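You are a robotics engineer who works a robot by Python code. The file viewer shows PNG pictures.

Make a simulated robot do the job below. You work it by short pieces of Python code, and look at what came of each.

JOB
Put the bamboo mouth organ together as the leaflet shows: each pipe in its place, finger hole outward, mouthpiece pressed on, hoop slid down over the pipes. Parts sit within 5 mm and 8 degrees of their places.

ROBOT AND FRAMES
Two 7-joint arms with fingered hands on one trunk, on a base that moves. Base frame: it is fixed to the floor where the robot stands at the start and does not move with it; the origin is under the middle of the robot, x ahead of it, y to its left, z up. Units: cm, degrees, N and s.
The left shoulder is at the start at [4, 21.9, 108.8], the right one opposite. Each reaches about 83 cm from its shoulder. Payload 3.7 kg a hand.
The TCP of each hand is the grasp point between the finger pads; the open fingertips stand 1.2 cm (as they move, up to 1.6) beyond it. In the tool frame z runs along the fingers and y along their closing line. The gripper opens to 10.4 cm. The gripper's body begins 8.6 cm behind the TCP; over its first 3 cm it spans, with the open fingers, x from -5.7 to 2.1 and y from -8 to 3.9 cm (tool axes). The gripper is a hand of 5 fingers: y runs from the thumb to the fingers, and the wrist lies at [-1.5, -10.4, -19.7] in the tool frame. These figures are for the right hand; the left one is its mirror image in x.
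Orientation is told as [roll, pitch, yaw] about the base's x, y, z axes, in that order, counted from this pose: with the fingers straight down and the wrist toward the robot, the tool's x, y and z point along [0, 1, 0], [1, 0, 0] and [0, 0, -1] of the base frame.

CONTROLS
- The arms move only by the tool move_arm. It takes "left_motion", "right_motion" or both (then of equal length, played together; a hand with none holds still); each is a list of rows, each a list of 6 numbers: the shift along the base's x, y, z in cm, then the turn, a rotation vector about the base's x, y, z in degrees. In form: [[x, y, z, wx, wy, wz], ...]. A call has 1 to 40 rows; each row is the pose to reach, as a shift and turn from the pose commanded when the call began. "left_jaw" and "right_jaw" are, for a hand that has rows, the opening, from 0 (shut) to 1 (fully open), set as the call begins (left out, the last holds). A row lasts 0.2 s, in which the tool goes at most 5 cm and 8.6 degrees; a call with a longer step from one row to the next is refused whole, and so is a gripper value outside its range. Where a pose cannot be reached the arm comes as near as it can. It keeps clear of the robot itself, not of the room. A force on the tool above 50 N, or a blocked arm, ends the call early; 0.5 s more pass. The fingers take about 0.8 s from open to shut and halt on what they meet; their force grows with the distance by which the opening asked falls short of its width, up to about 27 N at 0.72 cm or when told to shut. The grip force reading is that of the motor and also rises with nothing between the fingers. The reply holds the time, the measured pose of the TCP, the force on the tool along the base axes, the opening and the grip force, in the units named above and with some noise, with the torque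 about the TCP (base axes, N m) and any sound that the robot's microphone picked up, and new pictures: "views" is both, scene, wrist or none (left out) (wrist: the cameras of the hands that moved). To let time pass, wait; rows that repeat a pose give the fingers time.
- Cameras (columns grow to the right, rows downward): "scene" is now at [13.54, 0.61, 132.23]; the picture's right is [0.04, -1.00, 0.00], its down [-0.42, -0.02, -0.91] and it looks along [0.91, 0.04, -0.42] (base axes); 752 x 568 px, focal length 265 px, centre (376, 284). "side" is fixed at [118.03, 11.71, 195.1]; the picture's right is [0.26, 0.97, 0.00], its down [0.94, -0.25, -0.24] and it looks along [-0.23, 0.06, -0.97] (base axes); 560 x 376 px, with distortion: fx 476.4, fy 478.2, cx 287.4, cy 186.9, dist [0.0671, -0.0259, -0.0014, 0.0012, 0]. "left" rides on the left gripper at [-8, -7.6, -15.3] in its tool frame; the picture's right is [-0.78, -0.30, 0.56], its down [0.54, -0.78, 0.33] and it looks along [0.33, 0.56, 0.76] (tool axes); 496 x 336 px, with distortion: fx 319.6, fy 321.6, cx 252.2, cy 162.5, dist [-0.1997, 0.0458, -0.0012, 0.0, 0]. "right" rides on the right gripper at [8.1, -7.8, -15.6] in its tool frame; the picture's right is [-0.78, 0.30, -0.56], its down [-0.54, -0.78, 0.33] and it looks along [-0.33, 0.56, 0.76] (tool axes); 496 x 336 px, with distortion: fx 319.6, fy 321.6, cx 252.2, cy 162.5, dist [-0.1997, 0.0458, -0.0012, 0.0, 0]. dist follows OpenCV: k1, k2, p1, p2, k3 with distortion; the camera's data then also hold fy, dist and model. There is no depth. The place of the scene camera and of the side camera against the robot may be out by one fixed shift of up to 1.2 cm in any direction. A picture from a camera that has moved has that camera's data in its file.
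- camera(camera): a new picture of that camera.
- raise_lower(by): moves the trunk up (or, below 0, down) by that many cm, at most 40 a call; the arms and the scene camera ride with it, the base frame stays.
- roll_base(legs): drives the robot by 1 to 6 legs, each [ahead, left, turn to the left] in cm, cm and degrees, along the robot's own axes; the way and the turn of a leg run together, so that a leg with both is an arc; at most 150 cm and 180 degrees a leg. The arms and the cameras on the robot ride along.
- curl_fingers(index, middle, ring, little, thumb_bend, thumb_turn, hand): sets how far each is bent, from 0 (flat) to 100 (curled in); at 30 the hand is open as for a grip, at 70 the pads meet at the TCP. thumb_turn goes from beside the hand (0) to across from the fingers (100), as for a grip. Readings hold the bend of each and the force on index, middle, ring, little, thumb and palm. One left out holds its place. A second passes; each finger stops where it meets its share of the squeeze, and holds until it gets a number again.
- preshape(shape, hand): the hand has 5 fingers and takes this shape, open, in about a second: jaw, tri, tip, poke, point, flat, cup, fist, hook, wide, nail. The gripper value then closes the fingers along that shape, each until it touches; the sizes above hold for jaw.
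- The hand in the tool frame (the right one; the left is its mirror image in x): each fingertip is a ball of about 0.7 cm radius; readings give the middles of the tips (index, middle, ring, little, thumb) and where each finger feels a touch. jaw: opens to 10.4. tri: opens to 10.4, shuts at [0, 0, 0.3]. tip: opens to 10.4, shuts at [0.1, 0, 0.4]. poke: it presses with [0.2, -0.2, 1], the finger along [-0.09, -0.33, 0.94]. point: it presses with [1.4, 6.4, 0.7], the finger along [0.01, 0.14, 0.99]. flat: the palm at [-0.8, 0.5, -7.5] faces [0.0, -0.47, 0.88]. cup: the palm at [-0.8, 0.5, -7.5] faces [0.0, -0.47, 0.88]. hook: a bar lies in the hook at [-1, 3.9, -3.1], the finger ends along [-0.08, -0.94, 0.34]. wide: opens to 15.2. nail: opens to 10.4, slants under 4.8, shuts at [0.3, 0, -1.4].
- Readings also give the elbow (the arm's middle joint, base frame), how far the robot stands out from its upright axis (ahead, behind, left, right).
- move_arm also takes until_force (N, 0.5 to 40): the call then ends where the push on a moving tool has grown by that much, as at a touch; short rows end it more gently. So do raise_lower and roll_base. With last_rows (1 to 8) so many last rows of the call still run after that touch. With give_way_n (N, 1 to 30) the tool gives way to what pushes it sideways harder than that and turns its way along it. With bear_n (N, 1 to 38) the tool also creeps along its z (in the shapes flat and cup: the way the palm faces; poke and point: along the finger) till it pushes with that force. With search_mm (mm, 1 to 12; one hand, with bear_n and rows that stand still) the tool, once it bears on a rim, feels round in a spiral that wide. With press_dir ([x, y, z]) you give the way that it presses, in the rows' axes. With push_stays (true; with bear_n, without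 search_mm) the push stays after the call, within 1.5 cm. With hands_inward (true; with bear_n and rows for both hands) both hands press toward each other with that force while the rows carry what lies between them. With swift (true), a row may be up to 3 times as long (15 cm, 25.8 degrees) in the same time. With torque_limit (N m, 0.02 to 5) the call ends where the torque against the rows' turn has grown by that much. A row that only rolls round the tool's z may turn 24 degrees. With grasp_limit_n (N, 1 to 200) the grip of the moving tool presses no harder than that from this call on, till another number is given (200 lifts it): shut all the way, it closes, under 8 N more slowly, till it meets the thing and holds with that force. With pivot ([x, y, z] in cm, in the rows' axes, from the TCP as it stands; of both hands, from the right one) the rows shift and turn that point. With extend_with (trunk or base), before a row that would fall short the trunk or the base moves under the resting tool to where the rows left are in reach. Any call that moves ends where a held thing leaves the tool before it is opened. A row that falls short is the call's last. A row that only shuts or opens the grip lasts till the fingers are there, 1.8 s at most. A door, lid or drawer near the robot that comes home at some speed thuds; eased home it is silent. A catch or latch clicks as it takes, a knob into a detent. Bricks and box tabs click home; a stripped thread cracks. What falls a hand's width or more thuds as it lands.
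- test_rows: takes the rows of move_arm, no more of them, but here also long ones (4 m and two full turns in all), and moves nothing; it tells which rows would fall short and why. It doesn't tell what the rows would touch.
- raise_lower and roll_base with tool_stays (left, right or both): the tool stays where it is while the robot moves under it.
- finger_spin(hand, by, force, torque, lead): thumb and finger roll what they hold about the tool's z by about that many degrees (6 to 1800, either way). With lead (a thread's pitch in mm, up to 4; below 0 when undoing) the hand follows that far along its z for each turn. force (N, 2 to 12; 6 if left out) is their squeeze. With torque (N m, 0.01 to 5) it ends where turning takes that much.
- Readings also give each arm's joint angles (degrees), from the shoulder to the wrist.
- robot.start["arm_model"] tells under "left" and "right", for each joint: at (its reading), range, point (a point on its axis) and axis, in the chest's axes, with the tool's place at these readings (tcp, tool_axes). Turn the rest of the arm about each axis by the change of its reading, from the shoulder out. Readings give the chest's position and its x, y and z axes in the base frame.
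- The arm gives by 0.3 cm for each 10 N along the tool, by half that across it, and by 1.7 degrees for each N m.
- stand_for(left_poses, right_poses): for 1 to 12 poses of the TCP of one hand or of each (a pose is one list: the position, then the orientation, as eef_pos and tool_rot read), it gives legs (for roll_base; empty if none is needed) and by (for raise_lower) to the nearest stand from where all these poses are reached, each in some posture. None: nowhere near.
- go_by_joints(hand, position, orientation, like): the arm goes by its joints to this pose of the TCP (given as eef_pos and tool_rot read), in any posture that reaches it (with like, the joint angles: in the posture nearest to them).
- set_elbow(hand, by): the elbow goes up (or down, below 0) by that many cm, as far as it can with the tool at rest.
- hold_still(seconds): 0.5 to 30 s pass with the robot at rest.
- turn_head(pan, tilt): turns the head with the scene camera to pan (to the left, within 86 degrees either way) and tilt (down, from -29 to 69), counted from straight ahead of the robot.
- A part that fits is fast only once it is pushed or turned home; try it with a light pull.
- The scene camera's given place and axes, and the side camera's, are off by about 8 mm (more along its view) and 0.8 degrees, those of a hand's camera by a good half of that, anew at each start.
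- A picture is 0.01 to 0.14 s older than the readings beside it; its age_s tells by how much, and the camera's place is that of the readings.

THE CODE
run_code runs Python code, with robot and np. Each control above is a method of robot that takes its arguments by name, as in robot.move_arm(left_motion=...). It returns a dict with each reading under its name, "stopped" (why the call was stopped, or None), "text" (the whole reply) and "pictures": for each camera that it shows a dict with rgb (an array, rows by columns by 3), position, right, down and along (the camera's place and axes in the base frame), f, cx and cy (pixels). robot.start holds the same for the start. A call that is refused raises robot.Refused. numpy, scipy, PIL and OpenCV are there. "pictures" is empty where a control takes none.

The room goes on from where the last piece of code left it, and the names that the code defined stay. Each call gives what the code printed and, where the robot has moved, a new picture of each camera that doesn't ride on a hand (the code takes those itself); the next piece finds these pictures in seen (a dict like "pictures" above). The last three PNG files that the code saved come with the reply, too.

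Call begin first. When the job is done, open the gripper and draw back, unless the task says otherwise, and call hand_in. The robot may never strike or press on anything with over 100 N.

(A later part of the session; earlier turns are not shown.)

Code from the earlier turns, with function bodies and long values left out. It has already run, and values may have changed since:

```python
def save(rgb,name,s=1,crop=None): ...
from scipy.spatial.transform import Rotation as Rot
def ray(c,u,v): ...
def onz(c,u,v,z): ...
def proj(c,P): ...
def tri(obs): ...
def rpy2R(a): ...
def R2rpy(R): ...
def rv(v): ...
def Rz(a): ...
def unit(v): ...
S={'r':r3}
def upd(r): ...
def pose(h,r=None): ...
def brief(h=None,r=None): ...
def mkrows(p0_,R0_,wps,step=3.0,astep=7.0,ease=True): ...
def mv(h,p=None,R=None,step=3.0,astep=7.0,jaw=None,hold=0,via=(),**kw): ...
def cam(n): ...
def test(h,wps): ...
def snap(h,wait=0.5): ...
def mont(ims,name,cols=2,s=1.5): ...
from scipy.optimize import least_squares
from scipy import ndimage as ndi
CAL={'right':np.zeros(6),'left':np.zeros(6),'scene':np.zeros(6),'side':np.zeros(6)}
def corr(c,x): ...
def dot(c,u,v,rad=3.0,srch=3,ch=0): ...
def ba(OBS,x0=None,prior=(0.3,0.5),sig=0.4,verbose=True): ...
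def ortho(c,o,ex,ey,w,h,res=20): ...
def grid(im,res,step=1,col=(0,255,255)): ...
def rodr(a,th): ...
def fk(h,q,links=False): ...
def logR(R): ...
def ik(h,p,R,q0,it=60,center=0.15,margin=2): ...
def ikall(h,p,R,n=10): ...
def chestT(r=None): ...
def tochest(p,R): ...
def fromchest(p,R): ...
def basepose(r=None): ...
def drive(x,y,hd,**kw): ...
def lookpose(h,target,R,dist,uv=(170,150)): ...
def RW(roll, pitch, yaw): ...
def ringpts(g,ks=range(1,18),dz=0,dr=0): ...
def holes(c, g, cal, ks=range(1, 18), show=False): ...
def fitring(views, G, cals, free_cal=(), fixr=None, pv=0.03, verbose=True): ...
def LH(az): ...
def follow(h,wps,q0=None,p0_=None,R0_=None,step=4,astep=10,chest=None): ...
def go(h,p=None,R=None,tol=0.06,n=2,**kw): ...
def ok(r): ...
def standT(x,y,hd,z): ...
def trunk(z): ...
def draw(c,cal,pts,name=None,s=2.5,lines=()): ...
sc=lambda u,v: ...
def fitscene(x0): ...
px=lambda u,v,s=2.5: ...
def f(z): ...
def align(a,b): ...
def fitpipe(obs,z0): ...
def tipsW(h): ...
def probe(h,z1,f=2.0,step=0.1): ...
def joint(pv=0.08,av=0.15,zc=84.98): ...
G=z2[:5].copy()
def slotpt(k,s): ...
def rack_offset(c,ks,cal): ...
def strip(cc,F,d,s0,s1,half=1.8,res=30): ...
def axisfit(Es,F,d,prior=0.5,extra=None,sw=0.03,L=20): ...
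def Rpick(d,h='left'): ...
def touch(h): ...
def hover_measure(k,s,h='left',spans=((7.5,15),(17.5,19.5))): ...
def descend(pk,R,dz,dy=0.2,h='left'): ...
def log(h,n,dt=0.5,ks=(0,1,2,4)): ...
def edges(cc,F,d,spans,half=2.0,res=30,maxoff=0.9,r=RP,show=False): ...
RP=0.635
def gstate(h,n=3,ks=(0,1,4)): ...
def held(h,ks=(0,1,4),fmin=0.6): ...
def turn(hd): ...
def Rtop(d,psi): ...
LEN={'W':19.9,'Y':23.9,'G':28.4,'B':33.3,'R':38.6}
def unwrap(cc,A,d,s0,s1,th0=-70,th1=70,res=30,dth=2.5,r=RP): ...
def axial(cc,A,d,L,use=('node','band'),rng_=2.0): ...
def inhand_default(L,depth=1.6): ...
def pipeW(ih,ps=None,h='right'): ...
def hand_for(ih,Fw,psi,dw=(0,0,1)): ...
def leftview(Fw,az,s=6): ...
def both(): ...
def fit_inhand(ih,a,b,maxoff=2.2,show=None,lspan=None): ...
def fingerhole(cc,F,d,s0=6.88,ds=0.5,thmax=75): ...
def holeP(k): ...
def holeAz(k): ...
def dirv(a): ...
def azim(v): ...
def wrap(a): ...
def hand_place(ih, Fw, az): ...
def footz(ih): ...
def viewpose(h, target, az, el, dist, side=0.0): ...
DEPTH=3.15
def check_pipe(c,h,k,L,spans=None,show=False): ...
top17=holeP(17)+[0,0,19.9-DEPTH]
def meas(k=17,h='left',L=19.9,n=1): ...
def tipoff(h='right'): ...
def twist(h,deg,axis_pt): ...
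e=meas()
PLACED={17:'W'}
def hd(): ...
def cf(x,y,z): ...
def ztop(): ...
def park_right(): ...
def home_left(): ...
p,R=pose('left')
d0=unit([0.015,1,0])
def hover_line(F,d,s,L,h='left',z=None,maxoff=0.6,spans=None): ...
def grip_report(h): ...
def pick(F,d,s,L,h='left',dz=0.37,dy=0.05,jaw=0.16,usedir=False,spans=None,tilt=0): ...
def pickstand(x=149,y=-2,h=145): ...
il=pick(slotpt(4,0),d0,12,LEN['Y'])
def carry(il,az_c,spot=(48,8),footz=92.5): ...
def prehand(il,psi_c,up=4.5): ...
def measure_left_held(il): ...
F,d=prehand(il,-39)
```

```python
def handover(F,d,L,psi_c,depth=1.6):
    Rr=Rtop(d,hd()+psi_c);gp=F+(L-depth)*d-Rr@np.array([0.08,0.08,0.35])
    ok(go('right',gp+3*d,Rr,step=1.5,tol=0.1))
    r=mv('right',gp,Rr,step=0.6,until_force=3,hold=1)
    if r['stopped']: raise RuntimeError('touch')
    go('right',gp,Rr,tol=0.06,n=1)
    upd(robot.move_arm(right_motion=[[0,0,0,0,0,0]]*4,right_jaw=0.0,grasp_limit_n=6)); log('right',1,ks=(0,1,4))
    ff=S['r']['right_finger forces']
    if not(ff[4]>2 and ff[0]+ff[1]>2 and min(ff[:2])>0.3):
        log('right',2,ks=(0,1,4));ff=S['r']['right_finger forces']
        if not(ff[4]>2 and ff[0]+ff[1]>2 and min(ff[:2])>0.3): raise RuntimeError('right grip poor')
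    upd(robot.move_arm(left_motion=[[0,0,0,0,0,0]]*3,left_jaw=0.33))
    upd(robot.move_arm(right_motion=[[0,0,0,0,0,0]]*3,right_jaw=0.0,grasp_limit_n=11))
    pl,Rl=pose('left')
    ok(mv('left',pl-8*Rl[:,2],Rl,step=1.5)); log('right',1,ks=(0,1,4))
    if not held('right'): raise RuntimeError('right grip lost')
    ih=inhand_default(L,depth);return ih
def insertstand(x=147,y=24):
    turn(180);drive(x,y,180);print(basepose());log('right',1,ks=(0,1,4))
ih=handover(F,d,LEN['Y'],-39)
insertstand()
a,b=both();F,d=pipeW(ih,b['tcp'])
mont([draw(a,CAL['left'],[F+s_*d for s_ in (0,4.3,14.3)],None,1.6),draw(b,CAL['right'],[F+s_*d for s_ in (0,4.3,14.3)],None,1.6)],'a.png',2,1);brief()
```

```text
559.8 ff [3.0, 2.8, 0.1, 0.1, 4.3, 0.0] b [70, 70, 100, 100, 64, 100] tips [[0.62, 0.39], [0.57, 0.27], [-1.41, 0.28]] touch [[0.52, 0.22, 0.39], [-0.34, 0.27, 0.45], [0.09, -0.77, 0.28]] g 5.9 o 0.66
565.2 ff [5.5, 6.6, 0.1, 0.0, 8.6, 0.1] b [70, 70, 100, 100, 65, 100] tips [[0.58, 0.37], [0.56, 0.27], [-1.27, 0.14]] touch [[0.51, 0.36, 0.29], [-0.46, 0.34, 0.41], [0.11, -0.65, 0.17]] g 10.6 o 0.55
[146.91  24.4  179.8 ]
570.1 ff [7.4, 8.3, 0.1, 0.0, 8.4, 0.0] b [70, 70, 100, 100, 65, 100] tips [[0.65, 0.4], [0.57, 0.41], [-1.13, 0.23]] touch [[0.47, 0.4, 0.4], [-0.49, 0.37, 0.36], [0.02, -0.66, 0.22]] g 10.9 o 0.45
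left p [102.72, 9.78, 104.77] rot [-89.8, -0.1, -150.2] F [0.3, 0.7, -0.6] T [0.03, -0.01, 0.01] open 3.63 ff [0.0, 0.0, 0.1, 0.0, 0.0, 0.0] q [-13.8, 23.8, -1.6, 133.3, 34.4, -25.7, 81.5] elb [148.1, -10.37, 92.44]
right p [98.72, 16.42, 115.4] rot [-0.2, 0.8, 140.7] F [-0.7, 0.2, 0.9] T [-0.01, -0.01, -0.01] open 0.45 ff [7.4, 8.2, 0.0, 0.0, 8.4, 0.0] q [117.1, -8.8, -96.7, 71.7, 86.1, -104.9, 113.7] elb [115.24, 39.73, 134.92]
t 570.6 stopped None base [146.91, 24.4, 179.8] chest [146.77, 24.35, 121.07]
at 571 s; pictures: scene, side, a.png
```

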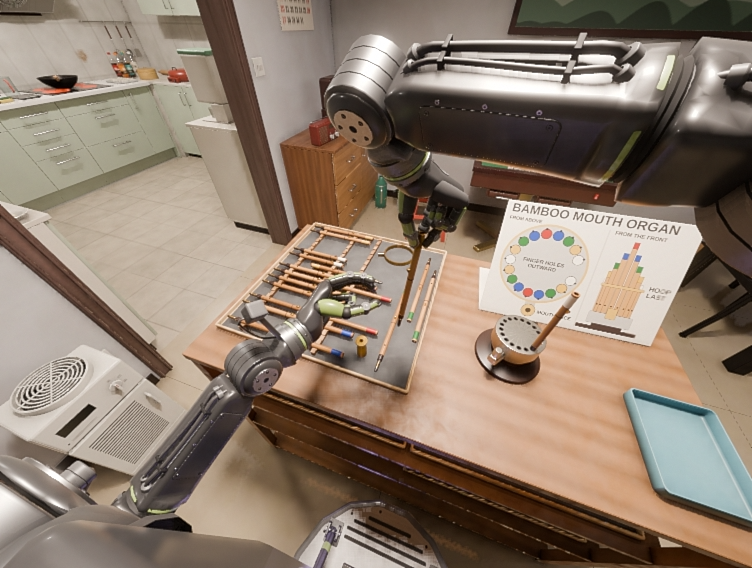

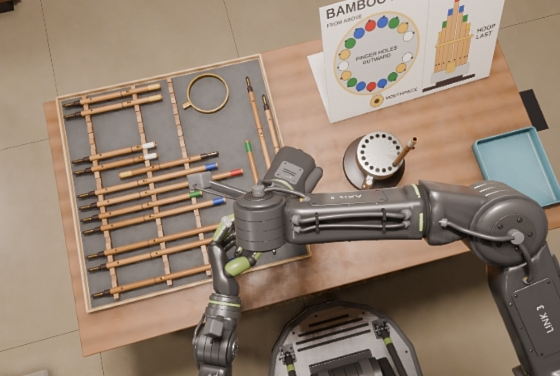

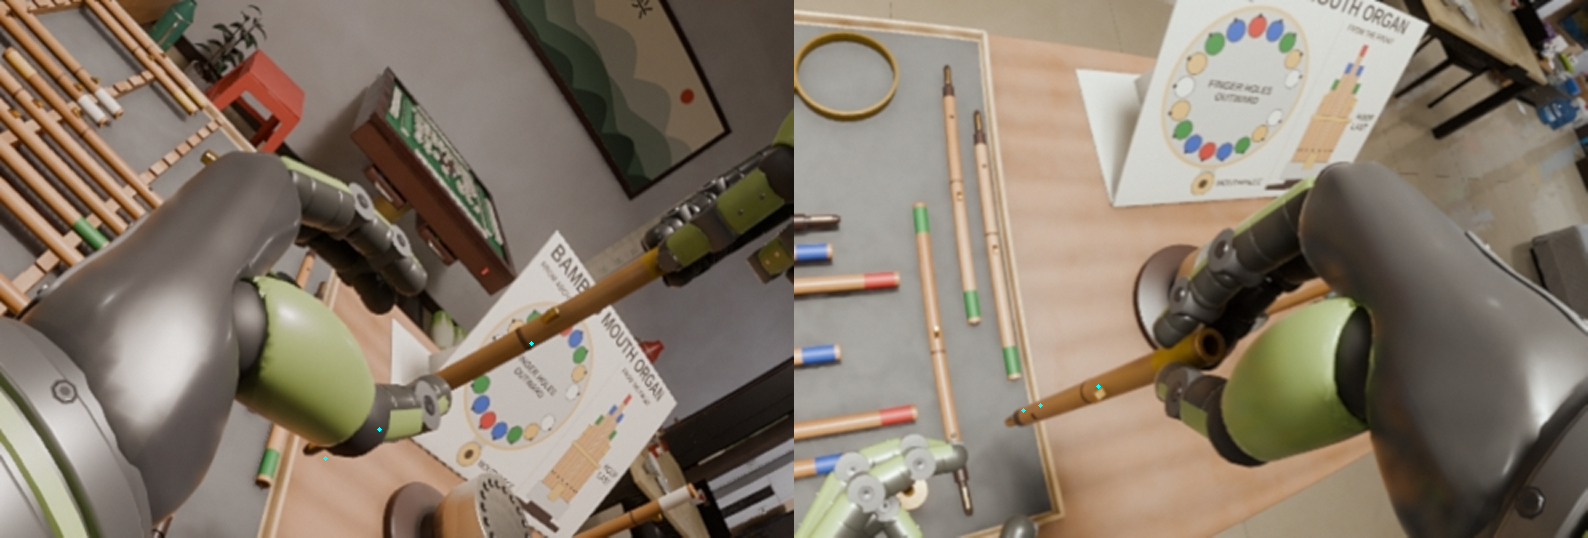

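```python
def measure_spot(ih,psi_w,az_w,spot=(100,22,93.5),back=3,first=True):
    spot=np.array(spot,float)
    p,R=hand_for(ih,spot,psi_w)
    pl,Rl=leftview(spot,az_w,s=7);pl=pl-back*Rl[:,2]
    if first:
        ok(go('right',p,R,step=2,astep=4,tol=0.4))
        ok(go('left',pl-3*Rl[:,2],Rl,jaw=0.02,tol=1))
        a,b=both();ih=fit_inhand(ih,a,b,maxoff=3.0)
        p,R=hand_for(ih,spot,psi_w)
    ok(go('right',p,R,step=2,astep=4,tol=0.4)); ok(go('left',pl,Rl,tol=1))
    a,b=both();ih=fit_inhand(ih,a,b,maxoff=1.5)
    F,d=pipeW(ih,b['tcp']);fh=fingerhole(corr(a,CAL['left']),F,d)
    ih['u']=b['tcp'][1].T@fh['u'];ih['ref']=b
    print('hole az %.1f th %.0f s %.2f c %.2f delta %.1f'%(fh['az'],fh['th'],fh['s'],fh['c'],wrap(fh['az']-azim(b['tcp'][1][:,1]))))
    pts=[F+s_*d for s_ in (0,4.3,14.3)]
    im=draw(a,CAL['left'],pts+[F+fh['s']*d+RP*fh['u']],None,1.6)
    mont([im,draw(b,CAL['right'],pts,None,1.6)],'a.png',2,1)
    return ih
ih=measure_spot(ih,141,280); log('right',1,ks=(0,1,4))
```

```text
F [ 1.77 -2.26 22.85] d [-0.06  0.09 -0.99] res [-0.2  0.9 -0.2  0.1 -0.4 -0.8  0.1  1.3 -0.1] ax {'node': -0.33, 'collar': -0.09} w [0.62 0.61] [0.55 0.6 ]
F [ 1.77 -1.94 22.65] d [-0.06  0.08 -0.99] res [-0.2  0.7 -0.3  0.1 -0.3 -0.8  1.   1.2  0. ] ax {'node': -0.03, 'collar': 0.16} w [0.61 0.62] [0.54 0.6 ]
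hole az 294.8 th 1 s 7.02 c 0.89 delta 153.9
577.9 ff [8.8, 10.5, 0.0, 0.0, 8.9, 0.0] b [70, 70, 100, 100, 65, 100] tips [[0.65, 0.4], [0.59, 0.36], [-1.13, 0.23]] touch [[0.5, 0.45, 0.45], [-0.53, 0.27, 0.52], [0.04, -0.58, 0.17]] g 10.6 o 0.44
at 578 s; pictures: scene, side, a.png
```

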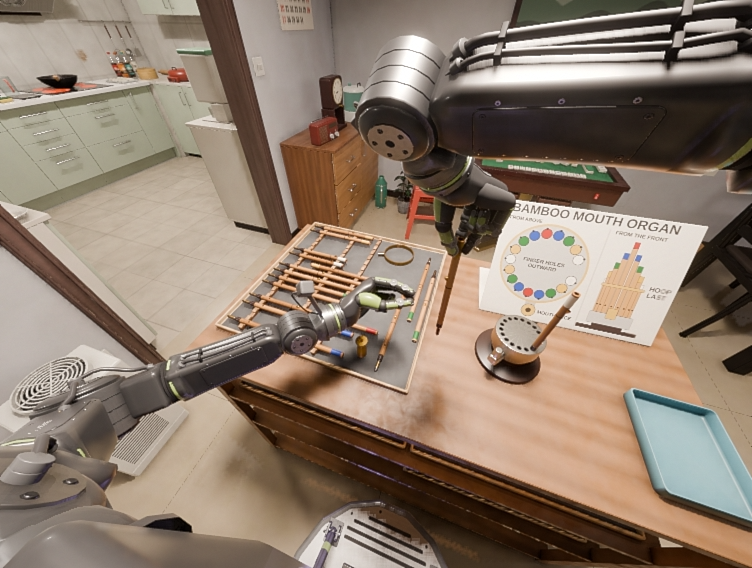

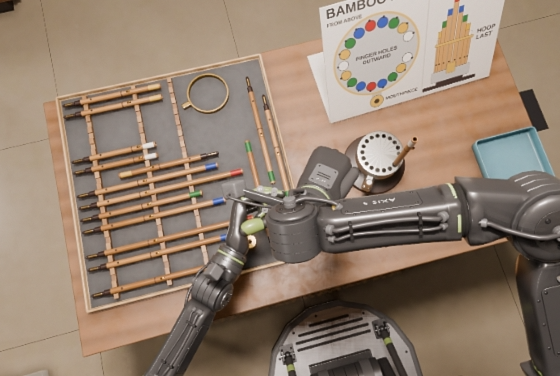

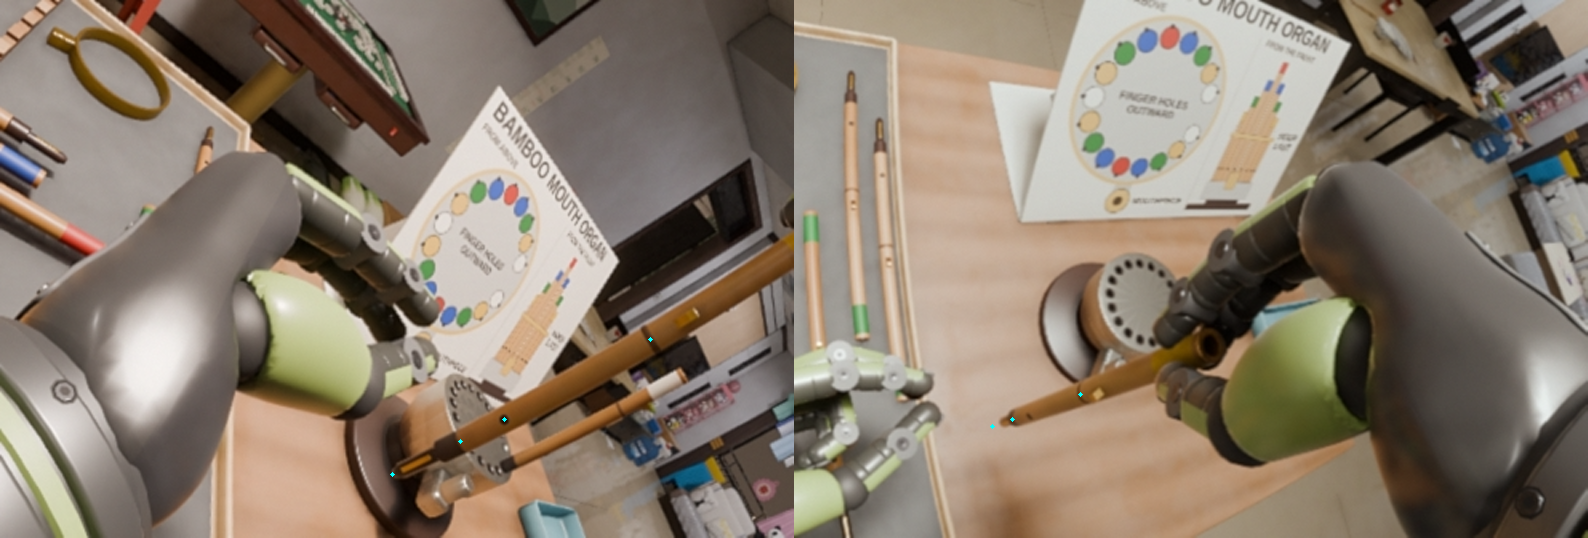

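```python
def landmarks(cc,F,d,rng_,which=('node','collar'),L=20):
    im,ss,th,e0,n=unwrap(cc,F,d,-3,18,-40,40)
    v=F+9*d-cc['position'];sn=np.linalg.norm(np.cross(unit(v),d));pxs=np.linalg.norm(v)/320/sn
    sg=max(2.5,pxs*30*0.9)
    lum=np.log(im.astype(float).mean(0)+3).mean(1);red=np.log(im[...,0].astype(float).mean(0)+3)
    out={}
    for w in which:
        if w=='node': s0=14.3;a=ndi.gaussian_filter1d(red,sg,order=2)*sg*sg
        else: s0=4.3;a=ndi.gaussian_filter1d(red,sg,order=1)*sg
        o=np.arange(-rng_,rng_,0.01);val=np.interp(o+s0,ss,a);i=np.argmax(val)
        if 0<i<len(o)-1 and val[i]>(0.01 if w=='node' else 0.03):
            out[w]=dict(s=s0,o=o[i],val=val[i],P=F+(s0+o[i])*d+RP*e0,e0=e0,cam=cc['position'])
    return out
def fit5(Es,LM,F,d,L,gp=None,sg=0.25):
    e1=unit(np.cross(d,[0.3,0.8,0.1]));e2=np.cross(d,e1)
    def ax(z):
        A=F+z[0]*e1+z[1]*e2+z[4]*d;B=F+L*d+z[2]*e1+z[3]*e2+z[4]*d;return A,unit(B-A)
    def f(z):
        A,dd=ax(z);e=list(z/3)
        for E in Es:
            for s_ in (E['sa'],E['sb']): e.append(((A+s_*dd-E['cam'])@E['N'])/(np.linalg.norm(A+s_*dd-E['cam'])*0.0015))
        for m in LM:
            r0=unit(m['P']-m['cam']);t=unit(d-(d@r0)*r0);e.append(unit(A+m['s']*dd+RP*m['e0']-m['cam'])@t/0.002)
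        if gp is not None:
            v=gp-A;v=v-(v@dd)*dd;e+=[v@e1/sg,v@e2/sg]
        return np.array(e)
    s=least_squares(f,np.zeros(5),loss='soft_l1');A,dd=ax(s.x);return A,dd,s.fun[5:]
def fit_inhand(ih,a,b,maxoff=2.2,show=None,lspan=None,verbose=True):
    ps=b['tcp'];L=ih['L'];F,d=pipeW(ih,ps);ca=corr(a,CAL['left']) if a else None;cb=corr(b,CAL['right'])
    gp=ps[0]+ps[1]@np.array([0.15,0.05,0.35])
    sgp=(gp-F)@d
    for it,mo in enumerate((maxoff,0.6,0.3,0.2)):
        El=edges(ca,F,d,lspan or [(4.8,min(L-4,19))],maxoff=mo,show=True) if a else None
        Er=edges(cb,F,d,[(4.8,L-5.5)],maxoff=mo,show=True)
        Es=[E for E in (El,Er) if E];LM=[]
        if it>0:
            if a: LM+=list(landmarks(ca,F,d,1.2 if it==1 else 0.5).values())
            LM+=list(landmarks(cb,F,d,(5.0 if maxoff>1 else 2.0) if it==1 else 1.5,which=('collar',) if it==1 else ('node','collar')).values())
        F,d,e=fit5(Es,LM,F,d,L,gp,sg=0.25 if a else 0.02)
        if not a: F=F+((gp-F)@d-sgp)*d
    out=dict(ih);out['F']=ps[1].T@(F-ps[0]);out['d']=ps[1].T@d
    if verbose: print('F',out['F'],'d',np.round(out['d']*100,1),'res',np.round(e,1),'LM',[(m['s'],round(m['o'],2),round(m['val'],2)) for m in LM])
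    if show: mont([E['im'] for E in Es],show,1,2)
    return out
a,b=both()
ih3=fit_inhand(ih,a,b,maxoff=1.5,show='b.png');F,d=pipeW(ih3,b['tcp']);pts=[F+s_*d for s_ in (0,4.3,14.3)]
mont([draw(a,CAL['left'],pts,None,4)[800:1300,900:1900],draw(b,CAL['right'],pts,None,6)[1300:1750,650:1650]],'a.png',1,1)
```

```text
F [ 0.59 -1.08 22.79] d [ -1.9   5.7 -99.8] res [ 1.7  3.6 -3.4 -1.8 -0.3  2.5 -1.2 -0.9 -0.6  0.1] LM [(14.3, np.float64(0.0), np.float64(0.21)), (4.3, np.float64(-0.16), np.float64(0.24)), (14.3, np.float64(0.13), np.float64(0.09)), (4.3, np.float64(0.2), np.float64(0.06))]
at 578 s; pictures: scene, side, b.png, a.png
```

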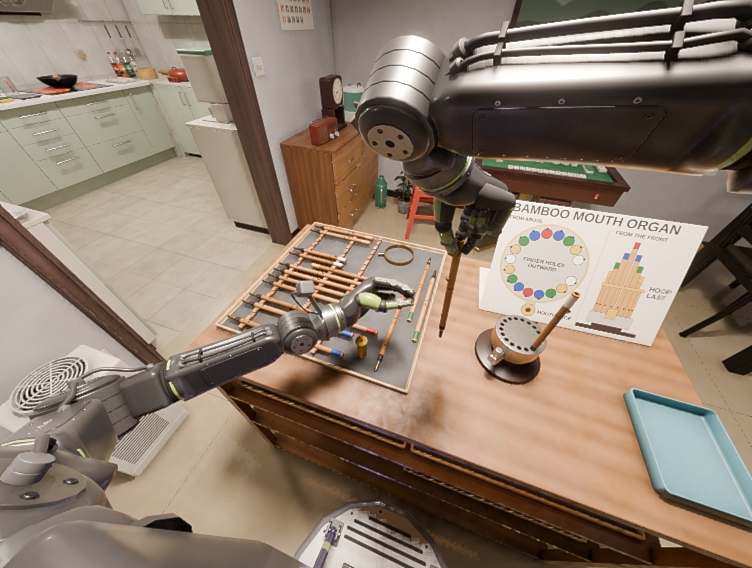

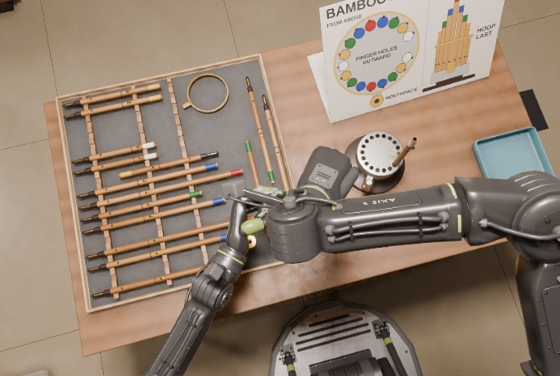

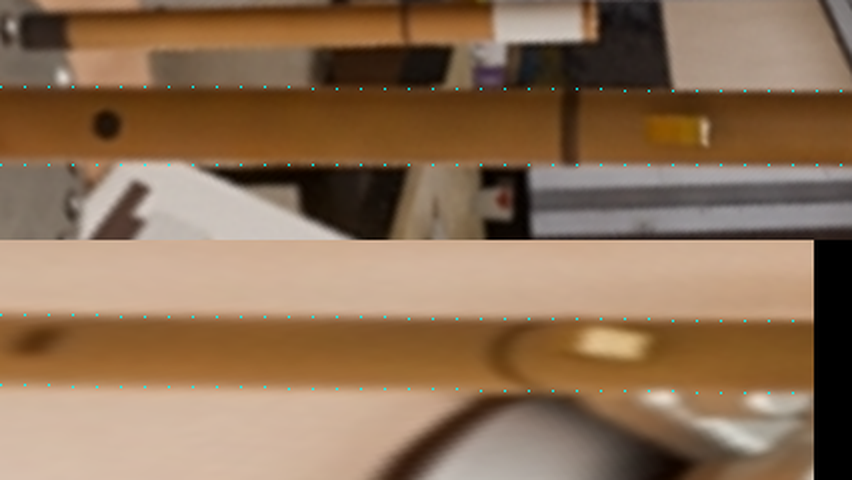

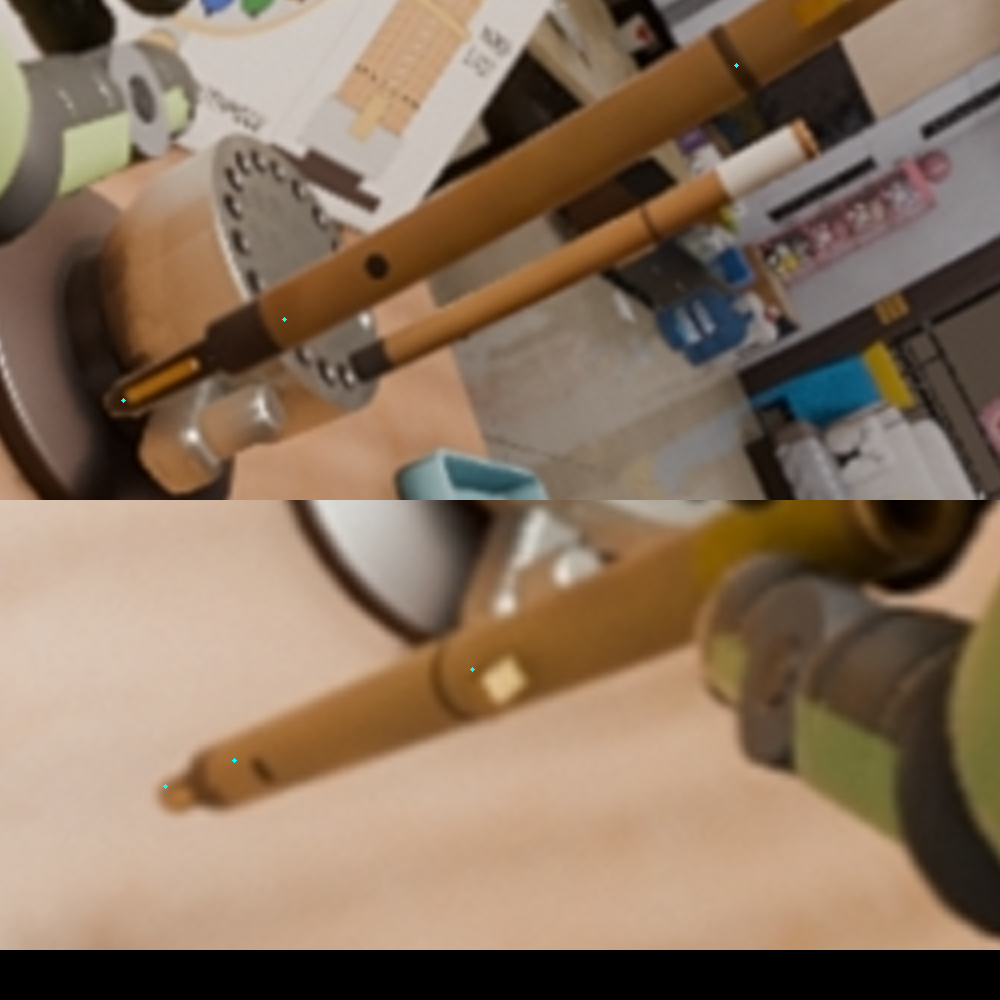

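```python
def fit5(Es,LM,F,d,L,gp=None,sg=0.25):
    e1=unit(np.cross(d,[0.3,0.8,0.1]));e2=np.cross(d,e1)
    def ax(z):
        A=F+z[0]*e1+z[1]*e2+z[4]*d;B=F+L*d+z[2]*e1+z[3]*e2+z[4]*d;return A,unit(B-A)
    def f(z):
        A0,dd=ax(z);e=list(z[:5]/3)+list(z[5:8]/np.array([0.3,0.3,0.12]))
        for E in Es:
            A=A0+(z[5:8] if E.get('free') else 0)
            for s_ in (E['sa'],E['sb']): e.append(((A+s_*dd-E['cam'])@E['N'])/(np.linalg.norm(A+s_*dd-E['cam'])*(0.002 if E.get('free') else 0.001)))
        for m in LM:
            A=A0+(z[5:8] if m.get('free') else 0)
            r0=unit(m['P']-m['cam']);t=unit(d-(d@r0)*r0);e.append(unit(A+m['s']*dd+RP*m['e0']-m['cam'])@t/(0.003 if m.get('free') else 0.0012))
        if gp is not None:
            v=gp-A0;v=v-(v@dd)*dd;e+=[v@e1/sg,v@e2/sg]
        return np.array(e)
    s=least_squares(f,np.zeros(8),loss='soft_l1');A,dd=ax(s.x);return A,dd,s.fun[8:],s.x[5:8]
def fit_inhand(ih,a,b,maxoff=2.2,show=None,lspan=None,verbose=True,rspan=None):
    ps=b['tcp'];L=ih['L'];F,d=pipeW(ih,ps);ca=corr(a,CAL['left']) if a else None;cb=corr(b,CAL['right'])
    gp=ps[0]+ps[1]@np.array([0.2,0.1,0.35])
    if not a: gp=F+((gp-F)@d)*d
    sgp=(gp-F)@d;t=np.zeros(3)
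    for it,mo in enumerate((maxoff,0.7,0.3,0.2)):
        mo=min(mo,maxoff)
        El=edges(ca,F+t,d,lspan or [(4.8,min(L-4,19))],maxoff=mo,show=True) if a else None
        Er=edges(cb,F,d,rspan or [(4.8,L-5.5)],maxoff=mo,show=True)
        if El: El['free']=True
        Es=[E for E in (El,Er) if E];LM=[]
        if it>0:
            if a: LM+=[dict(m,free=True) for m in landmarks(ca,F+t,d,1.2 if it==1 else 0.5).values()]
            LM+=list(landmarks(cb,F,d,(5.0 if maxoff>1 else 2.0) if it==1 else 1.5,which=('collar',) if it==1 else ('node','collar')).values())
        if a: F,d,e,t=fit5(Es,LM,F,d,L,gp,sg=0.2)
        else:
            e1=unit(np.cross(d,[0.3,0.8,0.1]));e2=np.cross(d,e1)
            def ax(z):
                dd=unit(d+z[0]*e1+z[1]*e2);return gp-sgp*dd,dd
            def f(z):
                A,dd=ax(z);e=list(z/0.1)
                for s_ in (Er['sa'],Er['sb']): e.append(((A+s_*dd-Er['cam'])@Er['N'])/(np.linalg.norm(A+s_*dd-Er['cam'])*(0.001 if s_==Er['sa'] else 0.004)))
                for m in LM:
                    r0=unit(m['P']-m['cam']);tt=unit(d-(d@r0)*r0);e.append(unit(A+m['s']*dd+RP*m['e0']-m['cam'])@tt/0.0012)
                return np.array(e)
            s=least_squares(f,np.zeros(2),loss='soft_l1');F,d=ax(s.x);e=s.fun[2:]
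    out=dict(ih);out['F']=ps[1].T@(F-ps[0]);out['d']=ps[1].T@d;out['tl']=t
    if verbose: print('F',out['F'],'d',np.round(out['d']*100,1),'tl',t,'res',np.round(e,1),'LM',[(m['s'],round(float(m['o']),2)) for m in LM])
    if show: mont([E['im'] for E in Es],show,1,2)
    return out
def hole_in_view(c,h,F,d,spans=None,maxoff=0.45):
    cc=corr(c,CAL[h]);E=edges(cc,F,d,spans or [(4.7,6.3),(7.5,14)],maxoff=maxoff,show=True)
    v=F-cc['position'];v=unit(v-(v@d)*d);n=np.cross(d,v)
    ca,cb=E['off'];sl=(cb-ca)/(E['sb']-E['sa']);F2=F+n*(ca-sl*E['sa']);d2=unit(d+n*sl)
    fh=fingerhole(cc,F2,d2,ds=0.6);fh['P']=F2+fh['s']*d2+RP*fh['u'];return fh,E
def measure_spot(ih,psi_w,az_w,spot=(100,22,93.5),back=3,first=True):
    spot=np.array(spot,float)
    p,R=hand_for(ih,spot,psi_w)
    pl,Rl=leftview(spot,az_w,s=7);pl=pl-back*Rl[:,2]
    if first:
        ok(go('right',p,R,step=2,astep=4,tol=0.4))
        ok(go('left',pl-3*Rl[:,2],Rl,jaw=0.02,tol=1))
        a,b=both();ih=fit_inhand(ih,a,b,maxoff=3.0)
        p,R=hand_for(ih,spot,psi_w)
    ok(go('right',p,R,step=2,astep=4,tol=0.4)); ok(go('left',pl,Rl,tol=1))
    a,b=both();ih=fit_inhand(ih,a,b,maxoff=1.5)
    F,d=pipeW(ih,b['tcp']);fh,E=hole_in_view(a,'left',F+ih['tl'],d)
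    ih['u']=b['tcp'][1].T@fh['u'];ih['ref']=b
    print('hole az %.1f th %.0f s %.2f c %.2f delta %.1f'%(fh['az'],fh['th'],fh['s'],fh['c'],wrap(fh['az']-azim(b['tcp'][1][:,1]))))
    pts=[F+s_*d for s_ in (0,4.3,14.3)]
    im=draw(a,CAL['left'],[x_+ih['tl'] for x_ in pts]+[fh['P']],None,1.6)
    mont([im,draw(b,CAL['right'],pts,None,1.6)],'a.png',2,1)
    return ih
ih=measure_spot(ih3,141,280,first=False)
b=snap('right');ihr=fit_inhand(ih,None,b,maxoff=1.0)
F,d=pipeW(ihr,b['tcp']);fh,E=hole_in_view(b,'right',F,d);print({k_:v for k_,v in fh.items() if k_!='im'})
```

```text
F [ 0.77 -1.45 22.68] d [ -2.7   7.2 -99.7] tl [ 0.03 -0.08 -0.02] res [ 0.1 -0.1 -0.1  0.1 -0.1  0.2 -0.1 -0.  -0.2  0.2] LM [(14.3, 0.0), (4.3, -0.03), (14.3, 0.0), (4.3, 0.0)]
hole az 292.3 th -3 s 6.93 c 0.92 delta 151.1
F [ 0.75 -1.45 22.68] d [ -2.6   7.2 -99.7] tl [0. 0. 0.] res [ 0.  -0.1  0.   0. ] LM [(14.3, 0.0), (4.3, 0.0)]
{'u': array([ 0.4 , -0.92,  0.02]), 'th': np.float64(16.10575988387844), 's': np.float64(6.8909411546396555), 'c': np.float64(0.38170549938655196), 'az': np.float64(293.5719394368555), 'P': array([100.31,  21.07, 100.33])}
at 582 s; pictures: scene, side, a.png
```

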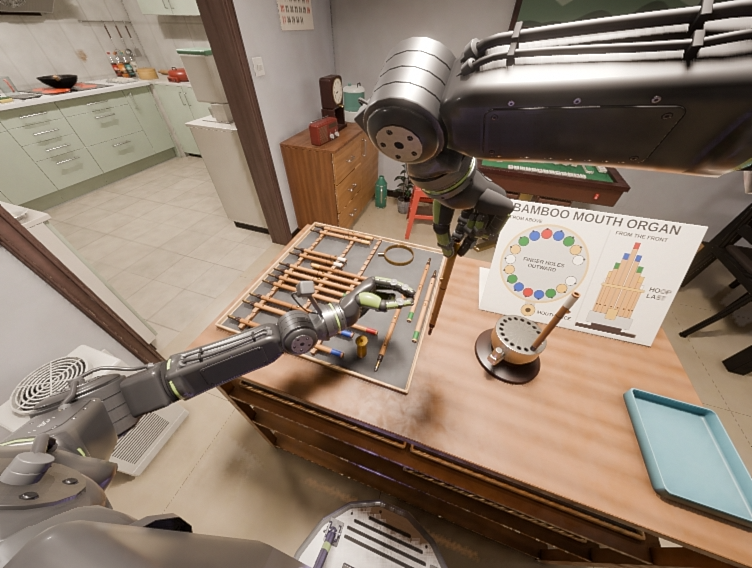

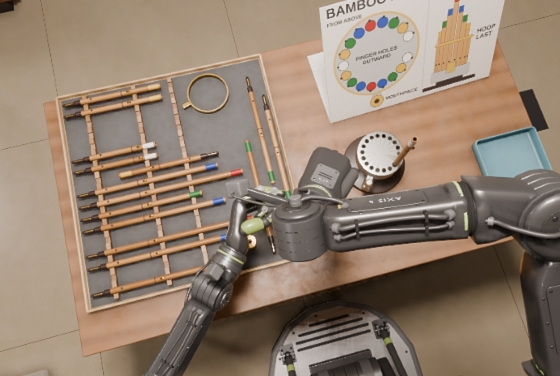

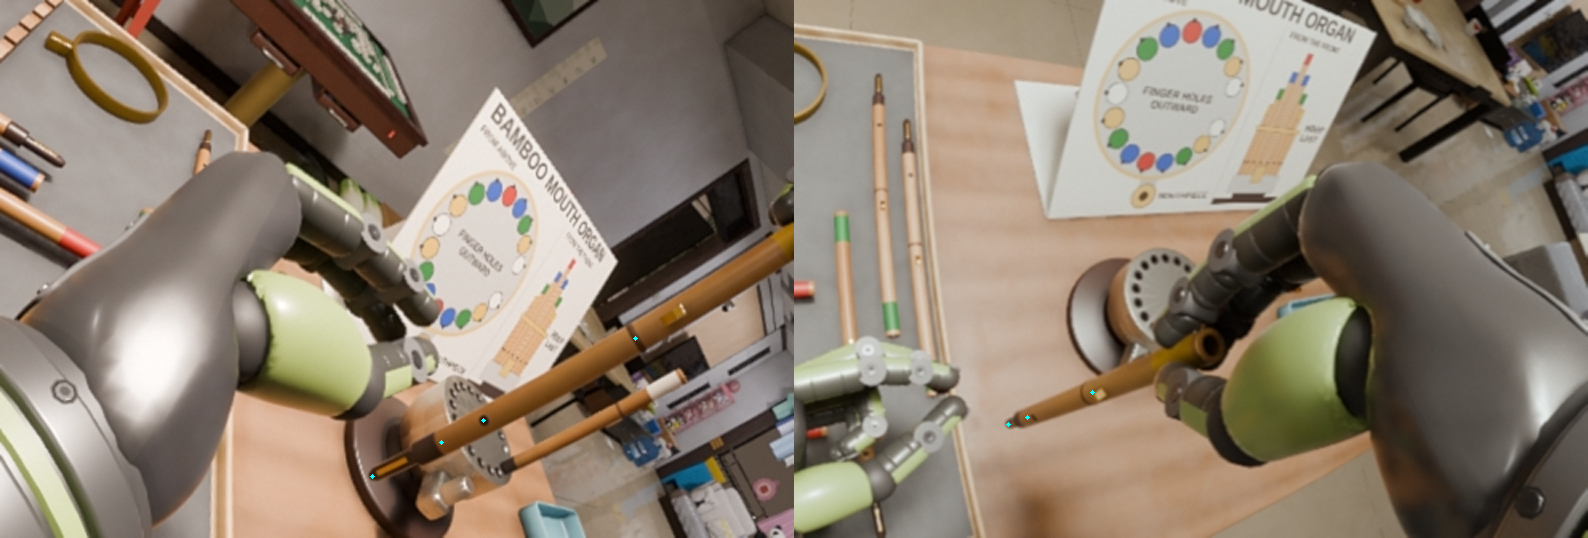

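```python
DEPTH=3.05
def pipe_path(ih,k,r_end=2.6,h_end=2.5,r_trav=10,h_trav=3.2):
    F,d=pipeW(ih);p0_,R0_=pose('right');az=holeAz(k)
    pe,Re=hand_place(ih,holeP(k)+r_end*dirv(az)+[0,0,h_end],az)
    a0=azim(F-G[:3]);da=wrap(az-a0)
    if 100<az<150 and da>0: pass
    n=max(1,int(abs(da)/25)+1)
    y0=azim(R0_[:,1]);y1=azim(Re[:,1]);dy=wrap(y1-hd()-10)-wrap(y0-hd()-10)
    Rrest=Re@(Rz(dy)@R0_).T;wr=Rot.from_matrix(Rrest).as_rotvec(degrees=True)
    wps=[]
    for i in range(n+1):
        t=(i+1)/(n+1);Rm=rv(wr*t)@Rz(dy*t)@R0_
        Fm=G[:3]+r_trav*dirv(a0+da*i/n)+[0,0,h_trav]
        wps.append((Fm-Rm@ih['F'],Rm))
    return wps+[(pe,Re)]
def ring_shift(b,h='right',show=False):
    ks=[k_ for k_ in range(1,18) if k_ not in PLACED]
    H,im=holes(b,G,CAL[h],ks=ks,show=True);cc=corr(b,CAL[h])
    D=np.array([onz(cc,*H[k_],G[2])-holeP(k_) for k_ in H])
    if len(D)<2: return None,im
    m=np.median(D,0);good=np.linalg.norm(D-m,axis=1)<0.09
    print('ring shift',D[good].mean(0) if good.any() else None,'n',good.sum(),'of',len(D))
    return (D[good].mean(0) if good.sum()>=2 else None),im
def remeasure(ih,hole=True,maxoff=0.8,name='a.png'):
    b=snap('right');old=ih;ih=fit_inhand(ih,None,b,maxoff=maxoff)
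    ih['u']=unit(old['u']-(old['u']@ih['d'])*ih['d'])
    F,d=pipeW(ih,b['tcp']);print('foot moved',ih['F']-old['F'])
    uW=b['tcp'][1]@ih['u'];v=b['position']-F
    pts=[F+s_*d for s_ in (0,4.3,14.3)]
    if hole and abs(wrap(azim(uW)-azim(v)))<45:
        fh,E=hole_in_view(b,'right',F,d);pts.append(fh['P'])
        print('hole az by right cam %.1f (carried %.1f) th %.0f s %.2f c %.2f'%(fh['az'],azim(uW),fh['th'],fh['s'],fh['c']))
        if abs(wrap(fh['az']-azim(uW)))<12 and fh['c']>0.15: ih['u']=b['tcp'][1].T@fh['u']
    sh,im=ring_shift(b)
    im0=draw(b,CAL['right'],pts+list(ringpts(G)),None,4)
    u,v=proj(corr(b,CAL['right']),F)[0]*4;u0=int(np.clip(u-400,0,1984-900));v0=int(np.clip(v-380,0,1344-650))
    mont([im0[v0:v0+650,u0:u0+900],im],name,2,1)
    return ih,sh
def left_clear():
    p,R=pose('left');ok(go('left',p-5*R[:,2]+[0,-2,2],R,tol=2))
k=16
wps=pipe_path(ih,k);print(test('right',wps)['text'][:80],[np.round(w[0]) for w in wps])
left_clear()
ok(go('right',*wps[-1],via=wps[:-1],step=1.8,astep=4,tol=0.15));log('right',1,ks=(0,1,4))
ih,sh=remeasure(ih)
```

```text
every row is in reach
right fingertips at the last pose, as now bent (base frame [array([ 96.,  32., 118.]), array([ 98.,  34., 118.]), array([100.,  37., 118.]), array([101.,  40., 118.]), array([101.,  43., 118.]), array([ 98.,  42., 117.])]
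589.7 ff [6.6, 7.8, 0.0, 0.0, 9.3, 0.1] b [70, 70, 100, 100, 66, 100] tips [[0.65, 0.4], [0.58, 0.29], [-1.13, 0.25]] touch [[0.43, 0.37, 0.44], [-0.56, 0.32, 0.38], [-0.03, -0.57, 0.13]] g 10.6 o 0.48
F [ 0.08 -1.4  22.69] d [  0.4   6.9 -99.8] tl [0. 0. 0.] res [ 0.1 -2.2 -3.6  0.7] LM [(14.3, 0.27), (4.3, -0.07)]
foot moved [-0.69  0.05  0.01]
hole az by right cam 13.3 (carried 12.3) th 15 s 6.93 c 0.18
ring shift [-0.04  0.06  0.  ] n 14 of 15
at 590 s; pictures: scene, side, a.png
```

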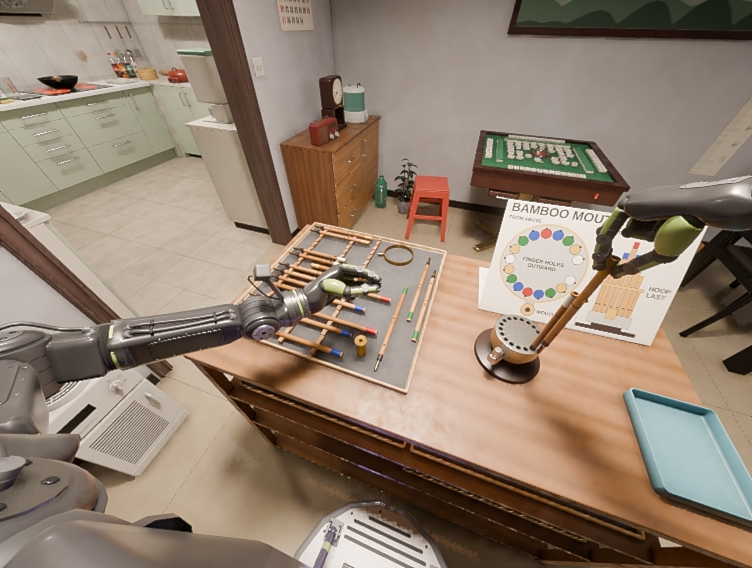

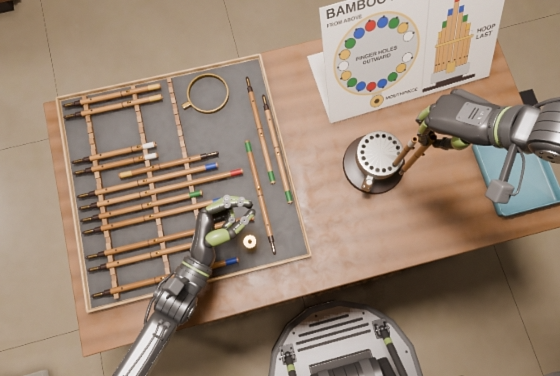

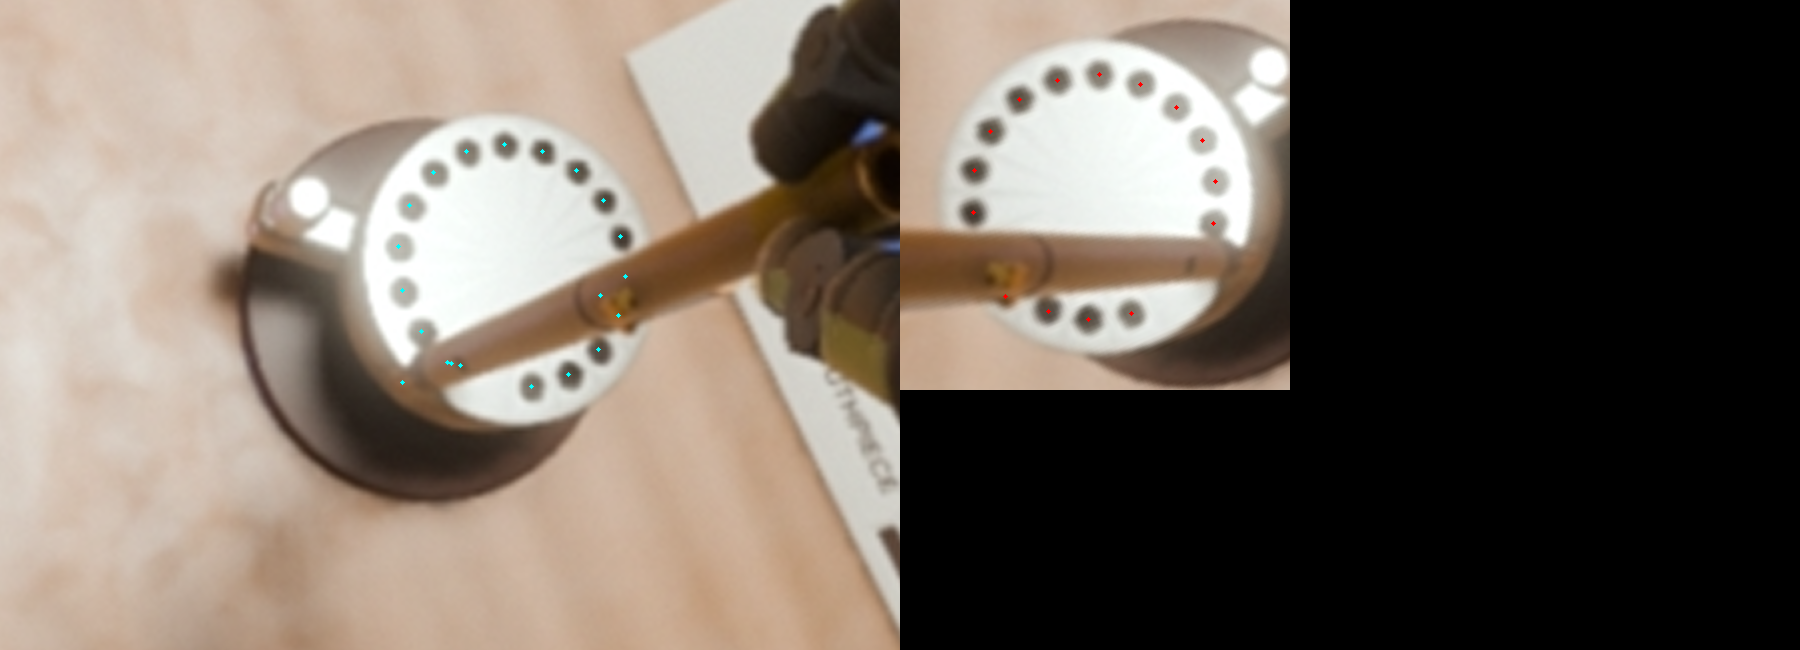

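```python
import inspect,time
a,b=both()
mont([a['rgb'],b['rgb']],'a.png',2,1.5)
print(pose('left'),pose('right'))
```

```text
(array([ 98.97,   9.14, 102.72]), array([[-0.  , -0.98, -0.18],
       [-0.  , -0.18,  0.98],
       [-1.  ,  0.  , -0.  ]])) (array([ 98.06,  42.49, 116.95]), array([[ 0.66, -0.75, -0.07],
       [-0.75, -0.66, -0.03],
       [-0.03,  0.07, -1.  ]]))
at 591 s; pictures: scene, side, a.png
```

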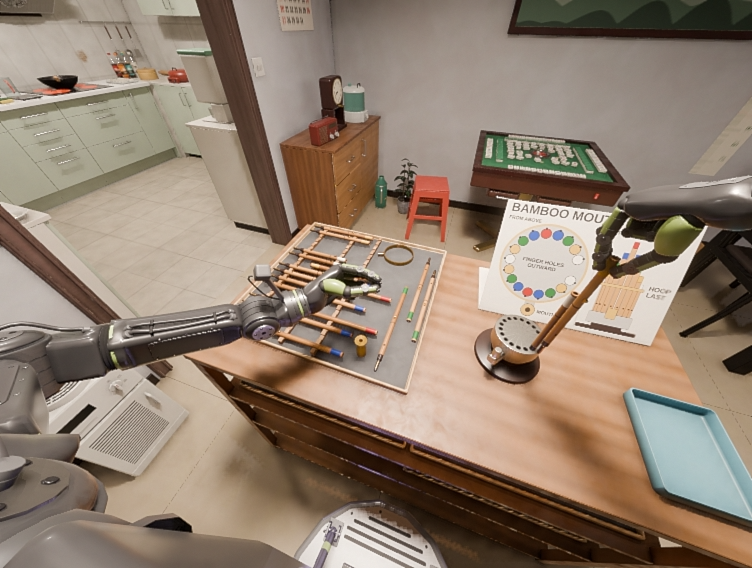

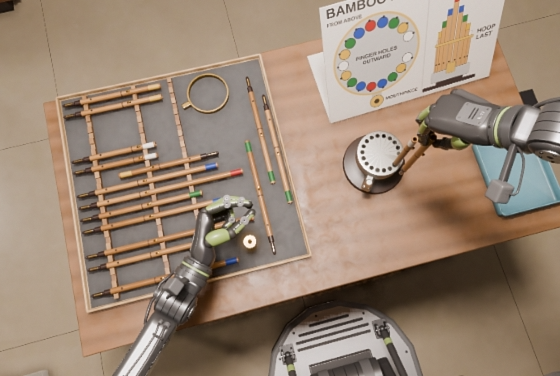

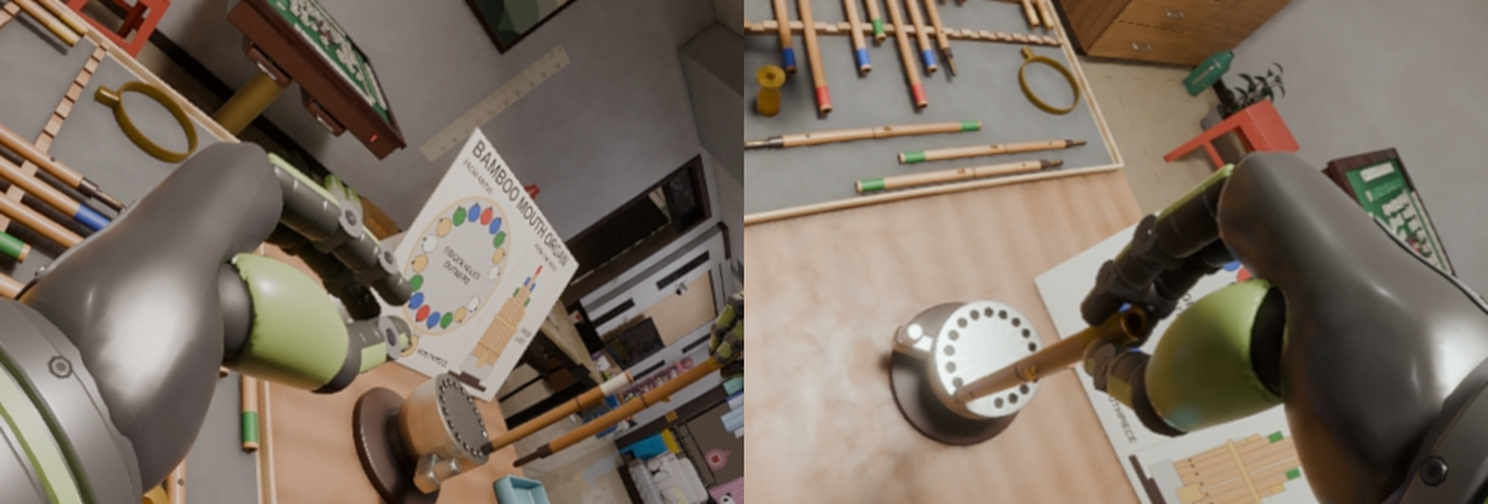

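```python
def zoomat(c,h,pts,ctr,s=5,w=700,hh=600,lines=()):
    im=draw(c,CAL[h],pts,None,s,lines=lines);u,v=proj(corr(c,CAL[h]),ctr)[0]*s
    u0=int(np.clip(u-w/2,0,im.shape[1]-w));v0=int(np.clip(v-hh/2,0,im.shape[0]-hh));return im[v0:v0+hh,u0:u0+w]
F,d=pipeW(ih,b['tcp']);print(F,d,holeP(16))
pts=[F+s_*d for s_ in (0,3.05,4.3,14.3)]+[holeP(i) for i in range(1,18)]
mont([zoomat(a,'left',pts,F+2*d),zoomat(b,'right',pts,F+2*d)],'a.png',2,1)
ih2=fit_inhand(ih,a,b,maxoff=0.8,show='b.png')
```

```text
[97.52 42.7  94.22] [ 0.02 -0.02  1.  ] [95.48 41.54 91.67]
F [ 0.18 -1.42 22.64] d [ -1.5   6.8 -99.8] tl [-0.09 -0.05 -0.02] res [ 0.   0.1  0.  -0.1  0.1  0.1 -0.2  0.1 -1.6  0.8] LM [(14.3, -0.03), (4.3, -0.04), (14.3, 0.0), (4.3, 0.0)]
at 591 s; pictures: a.png, b.png
```

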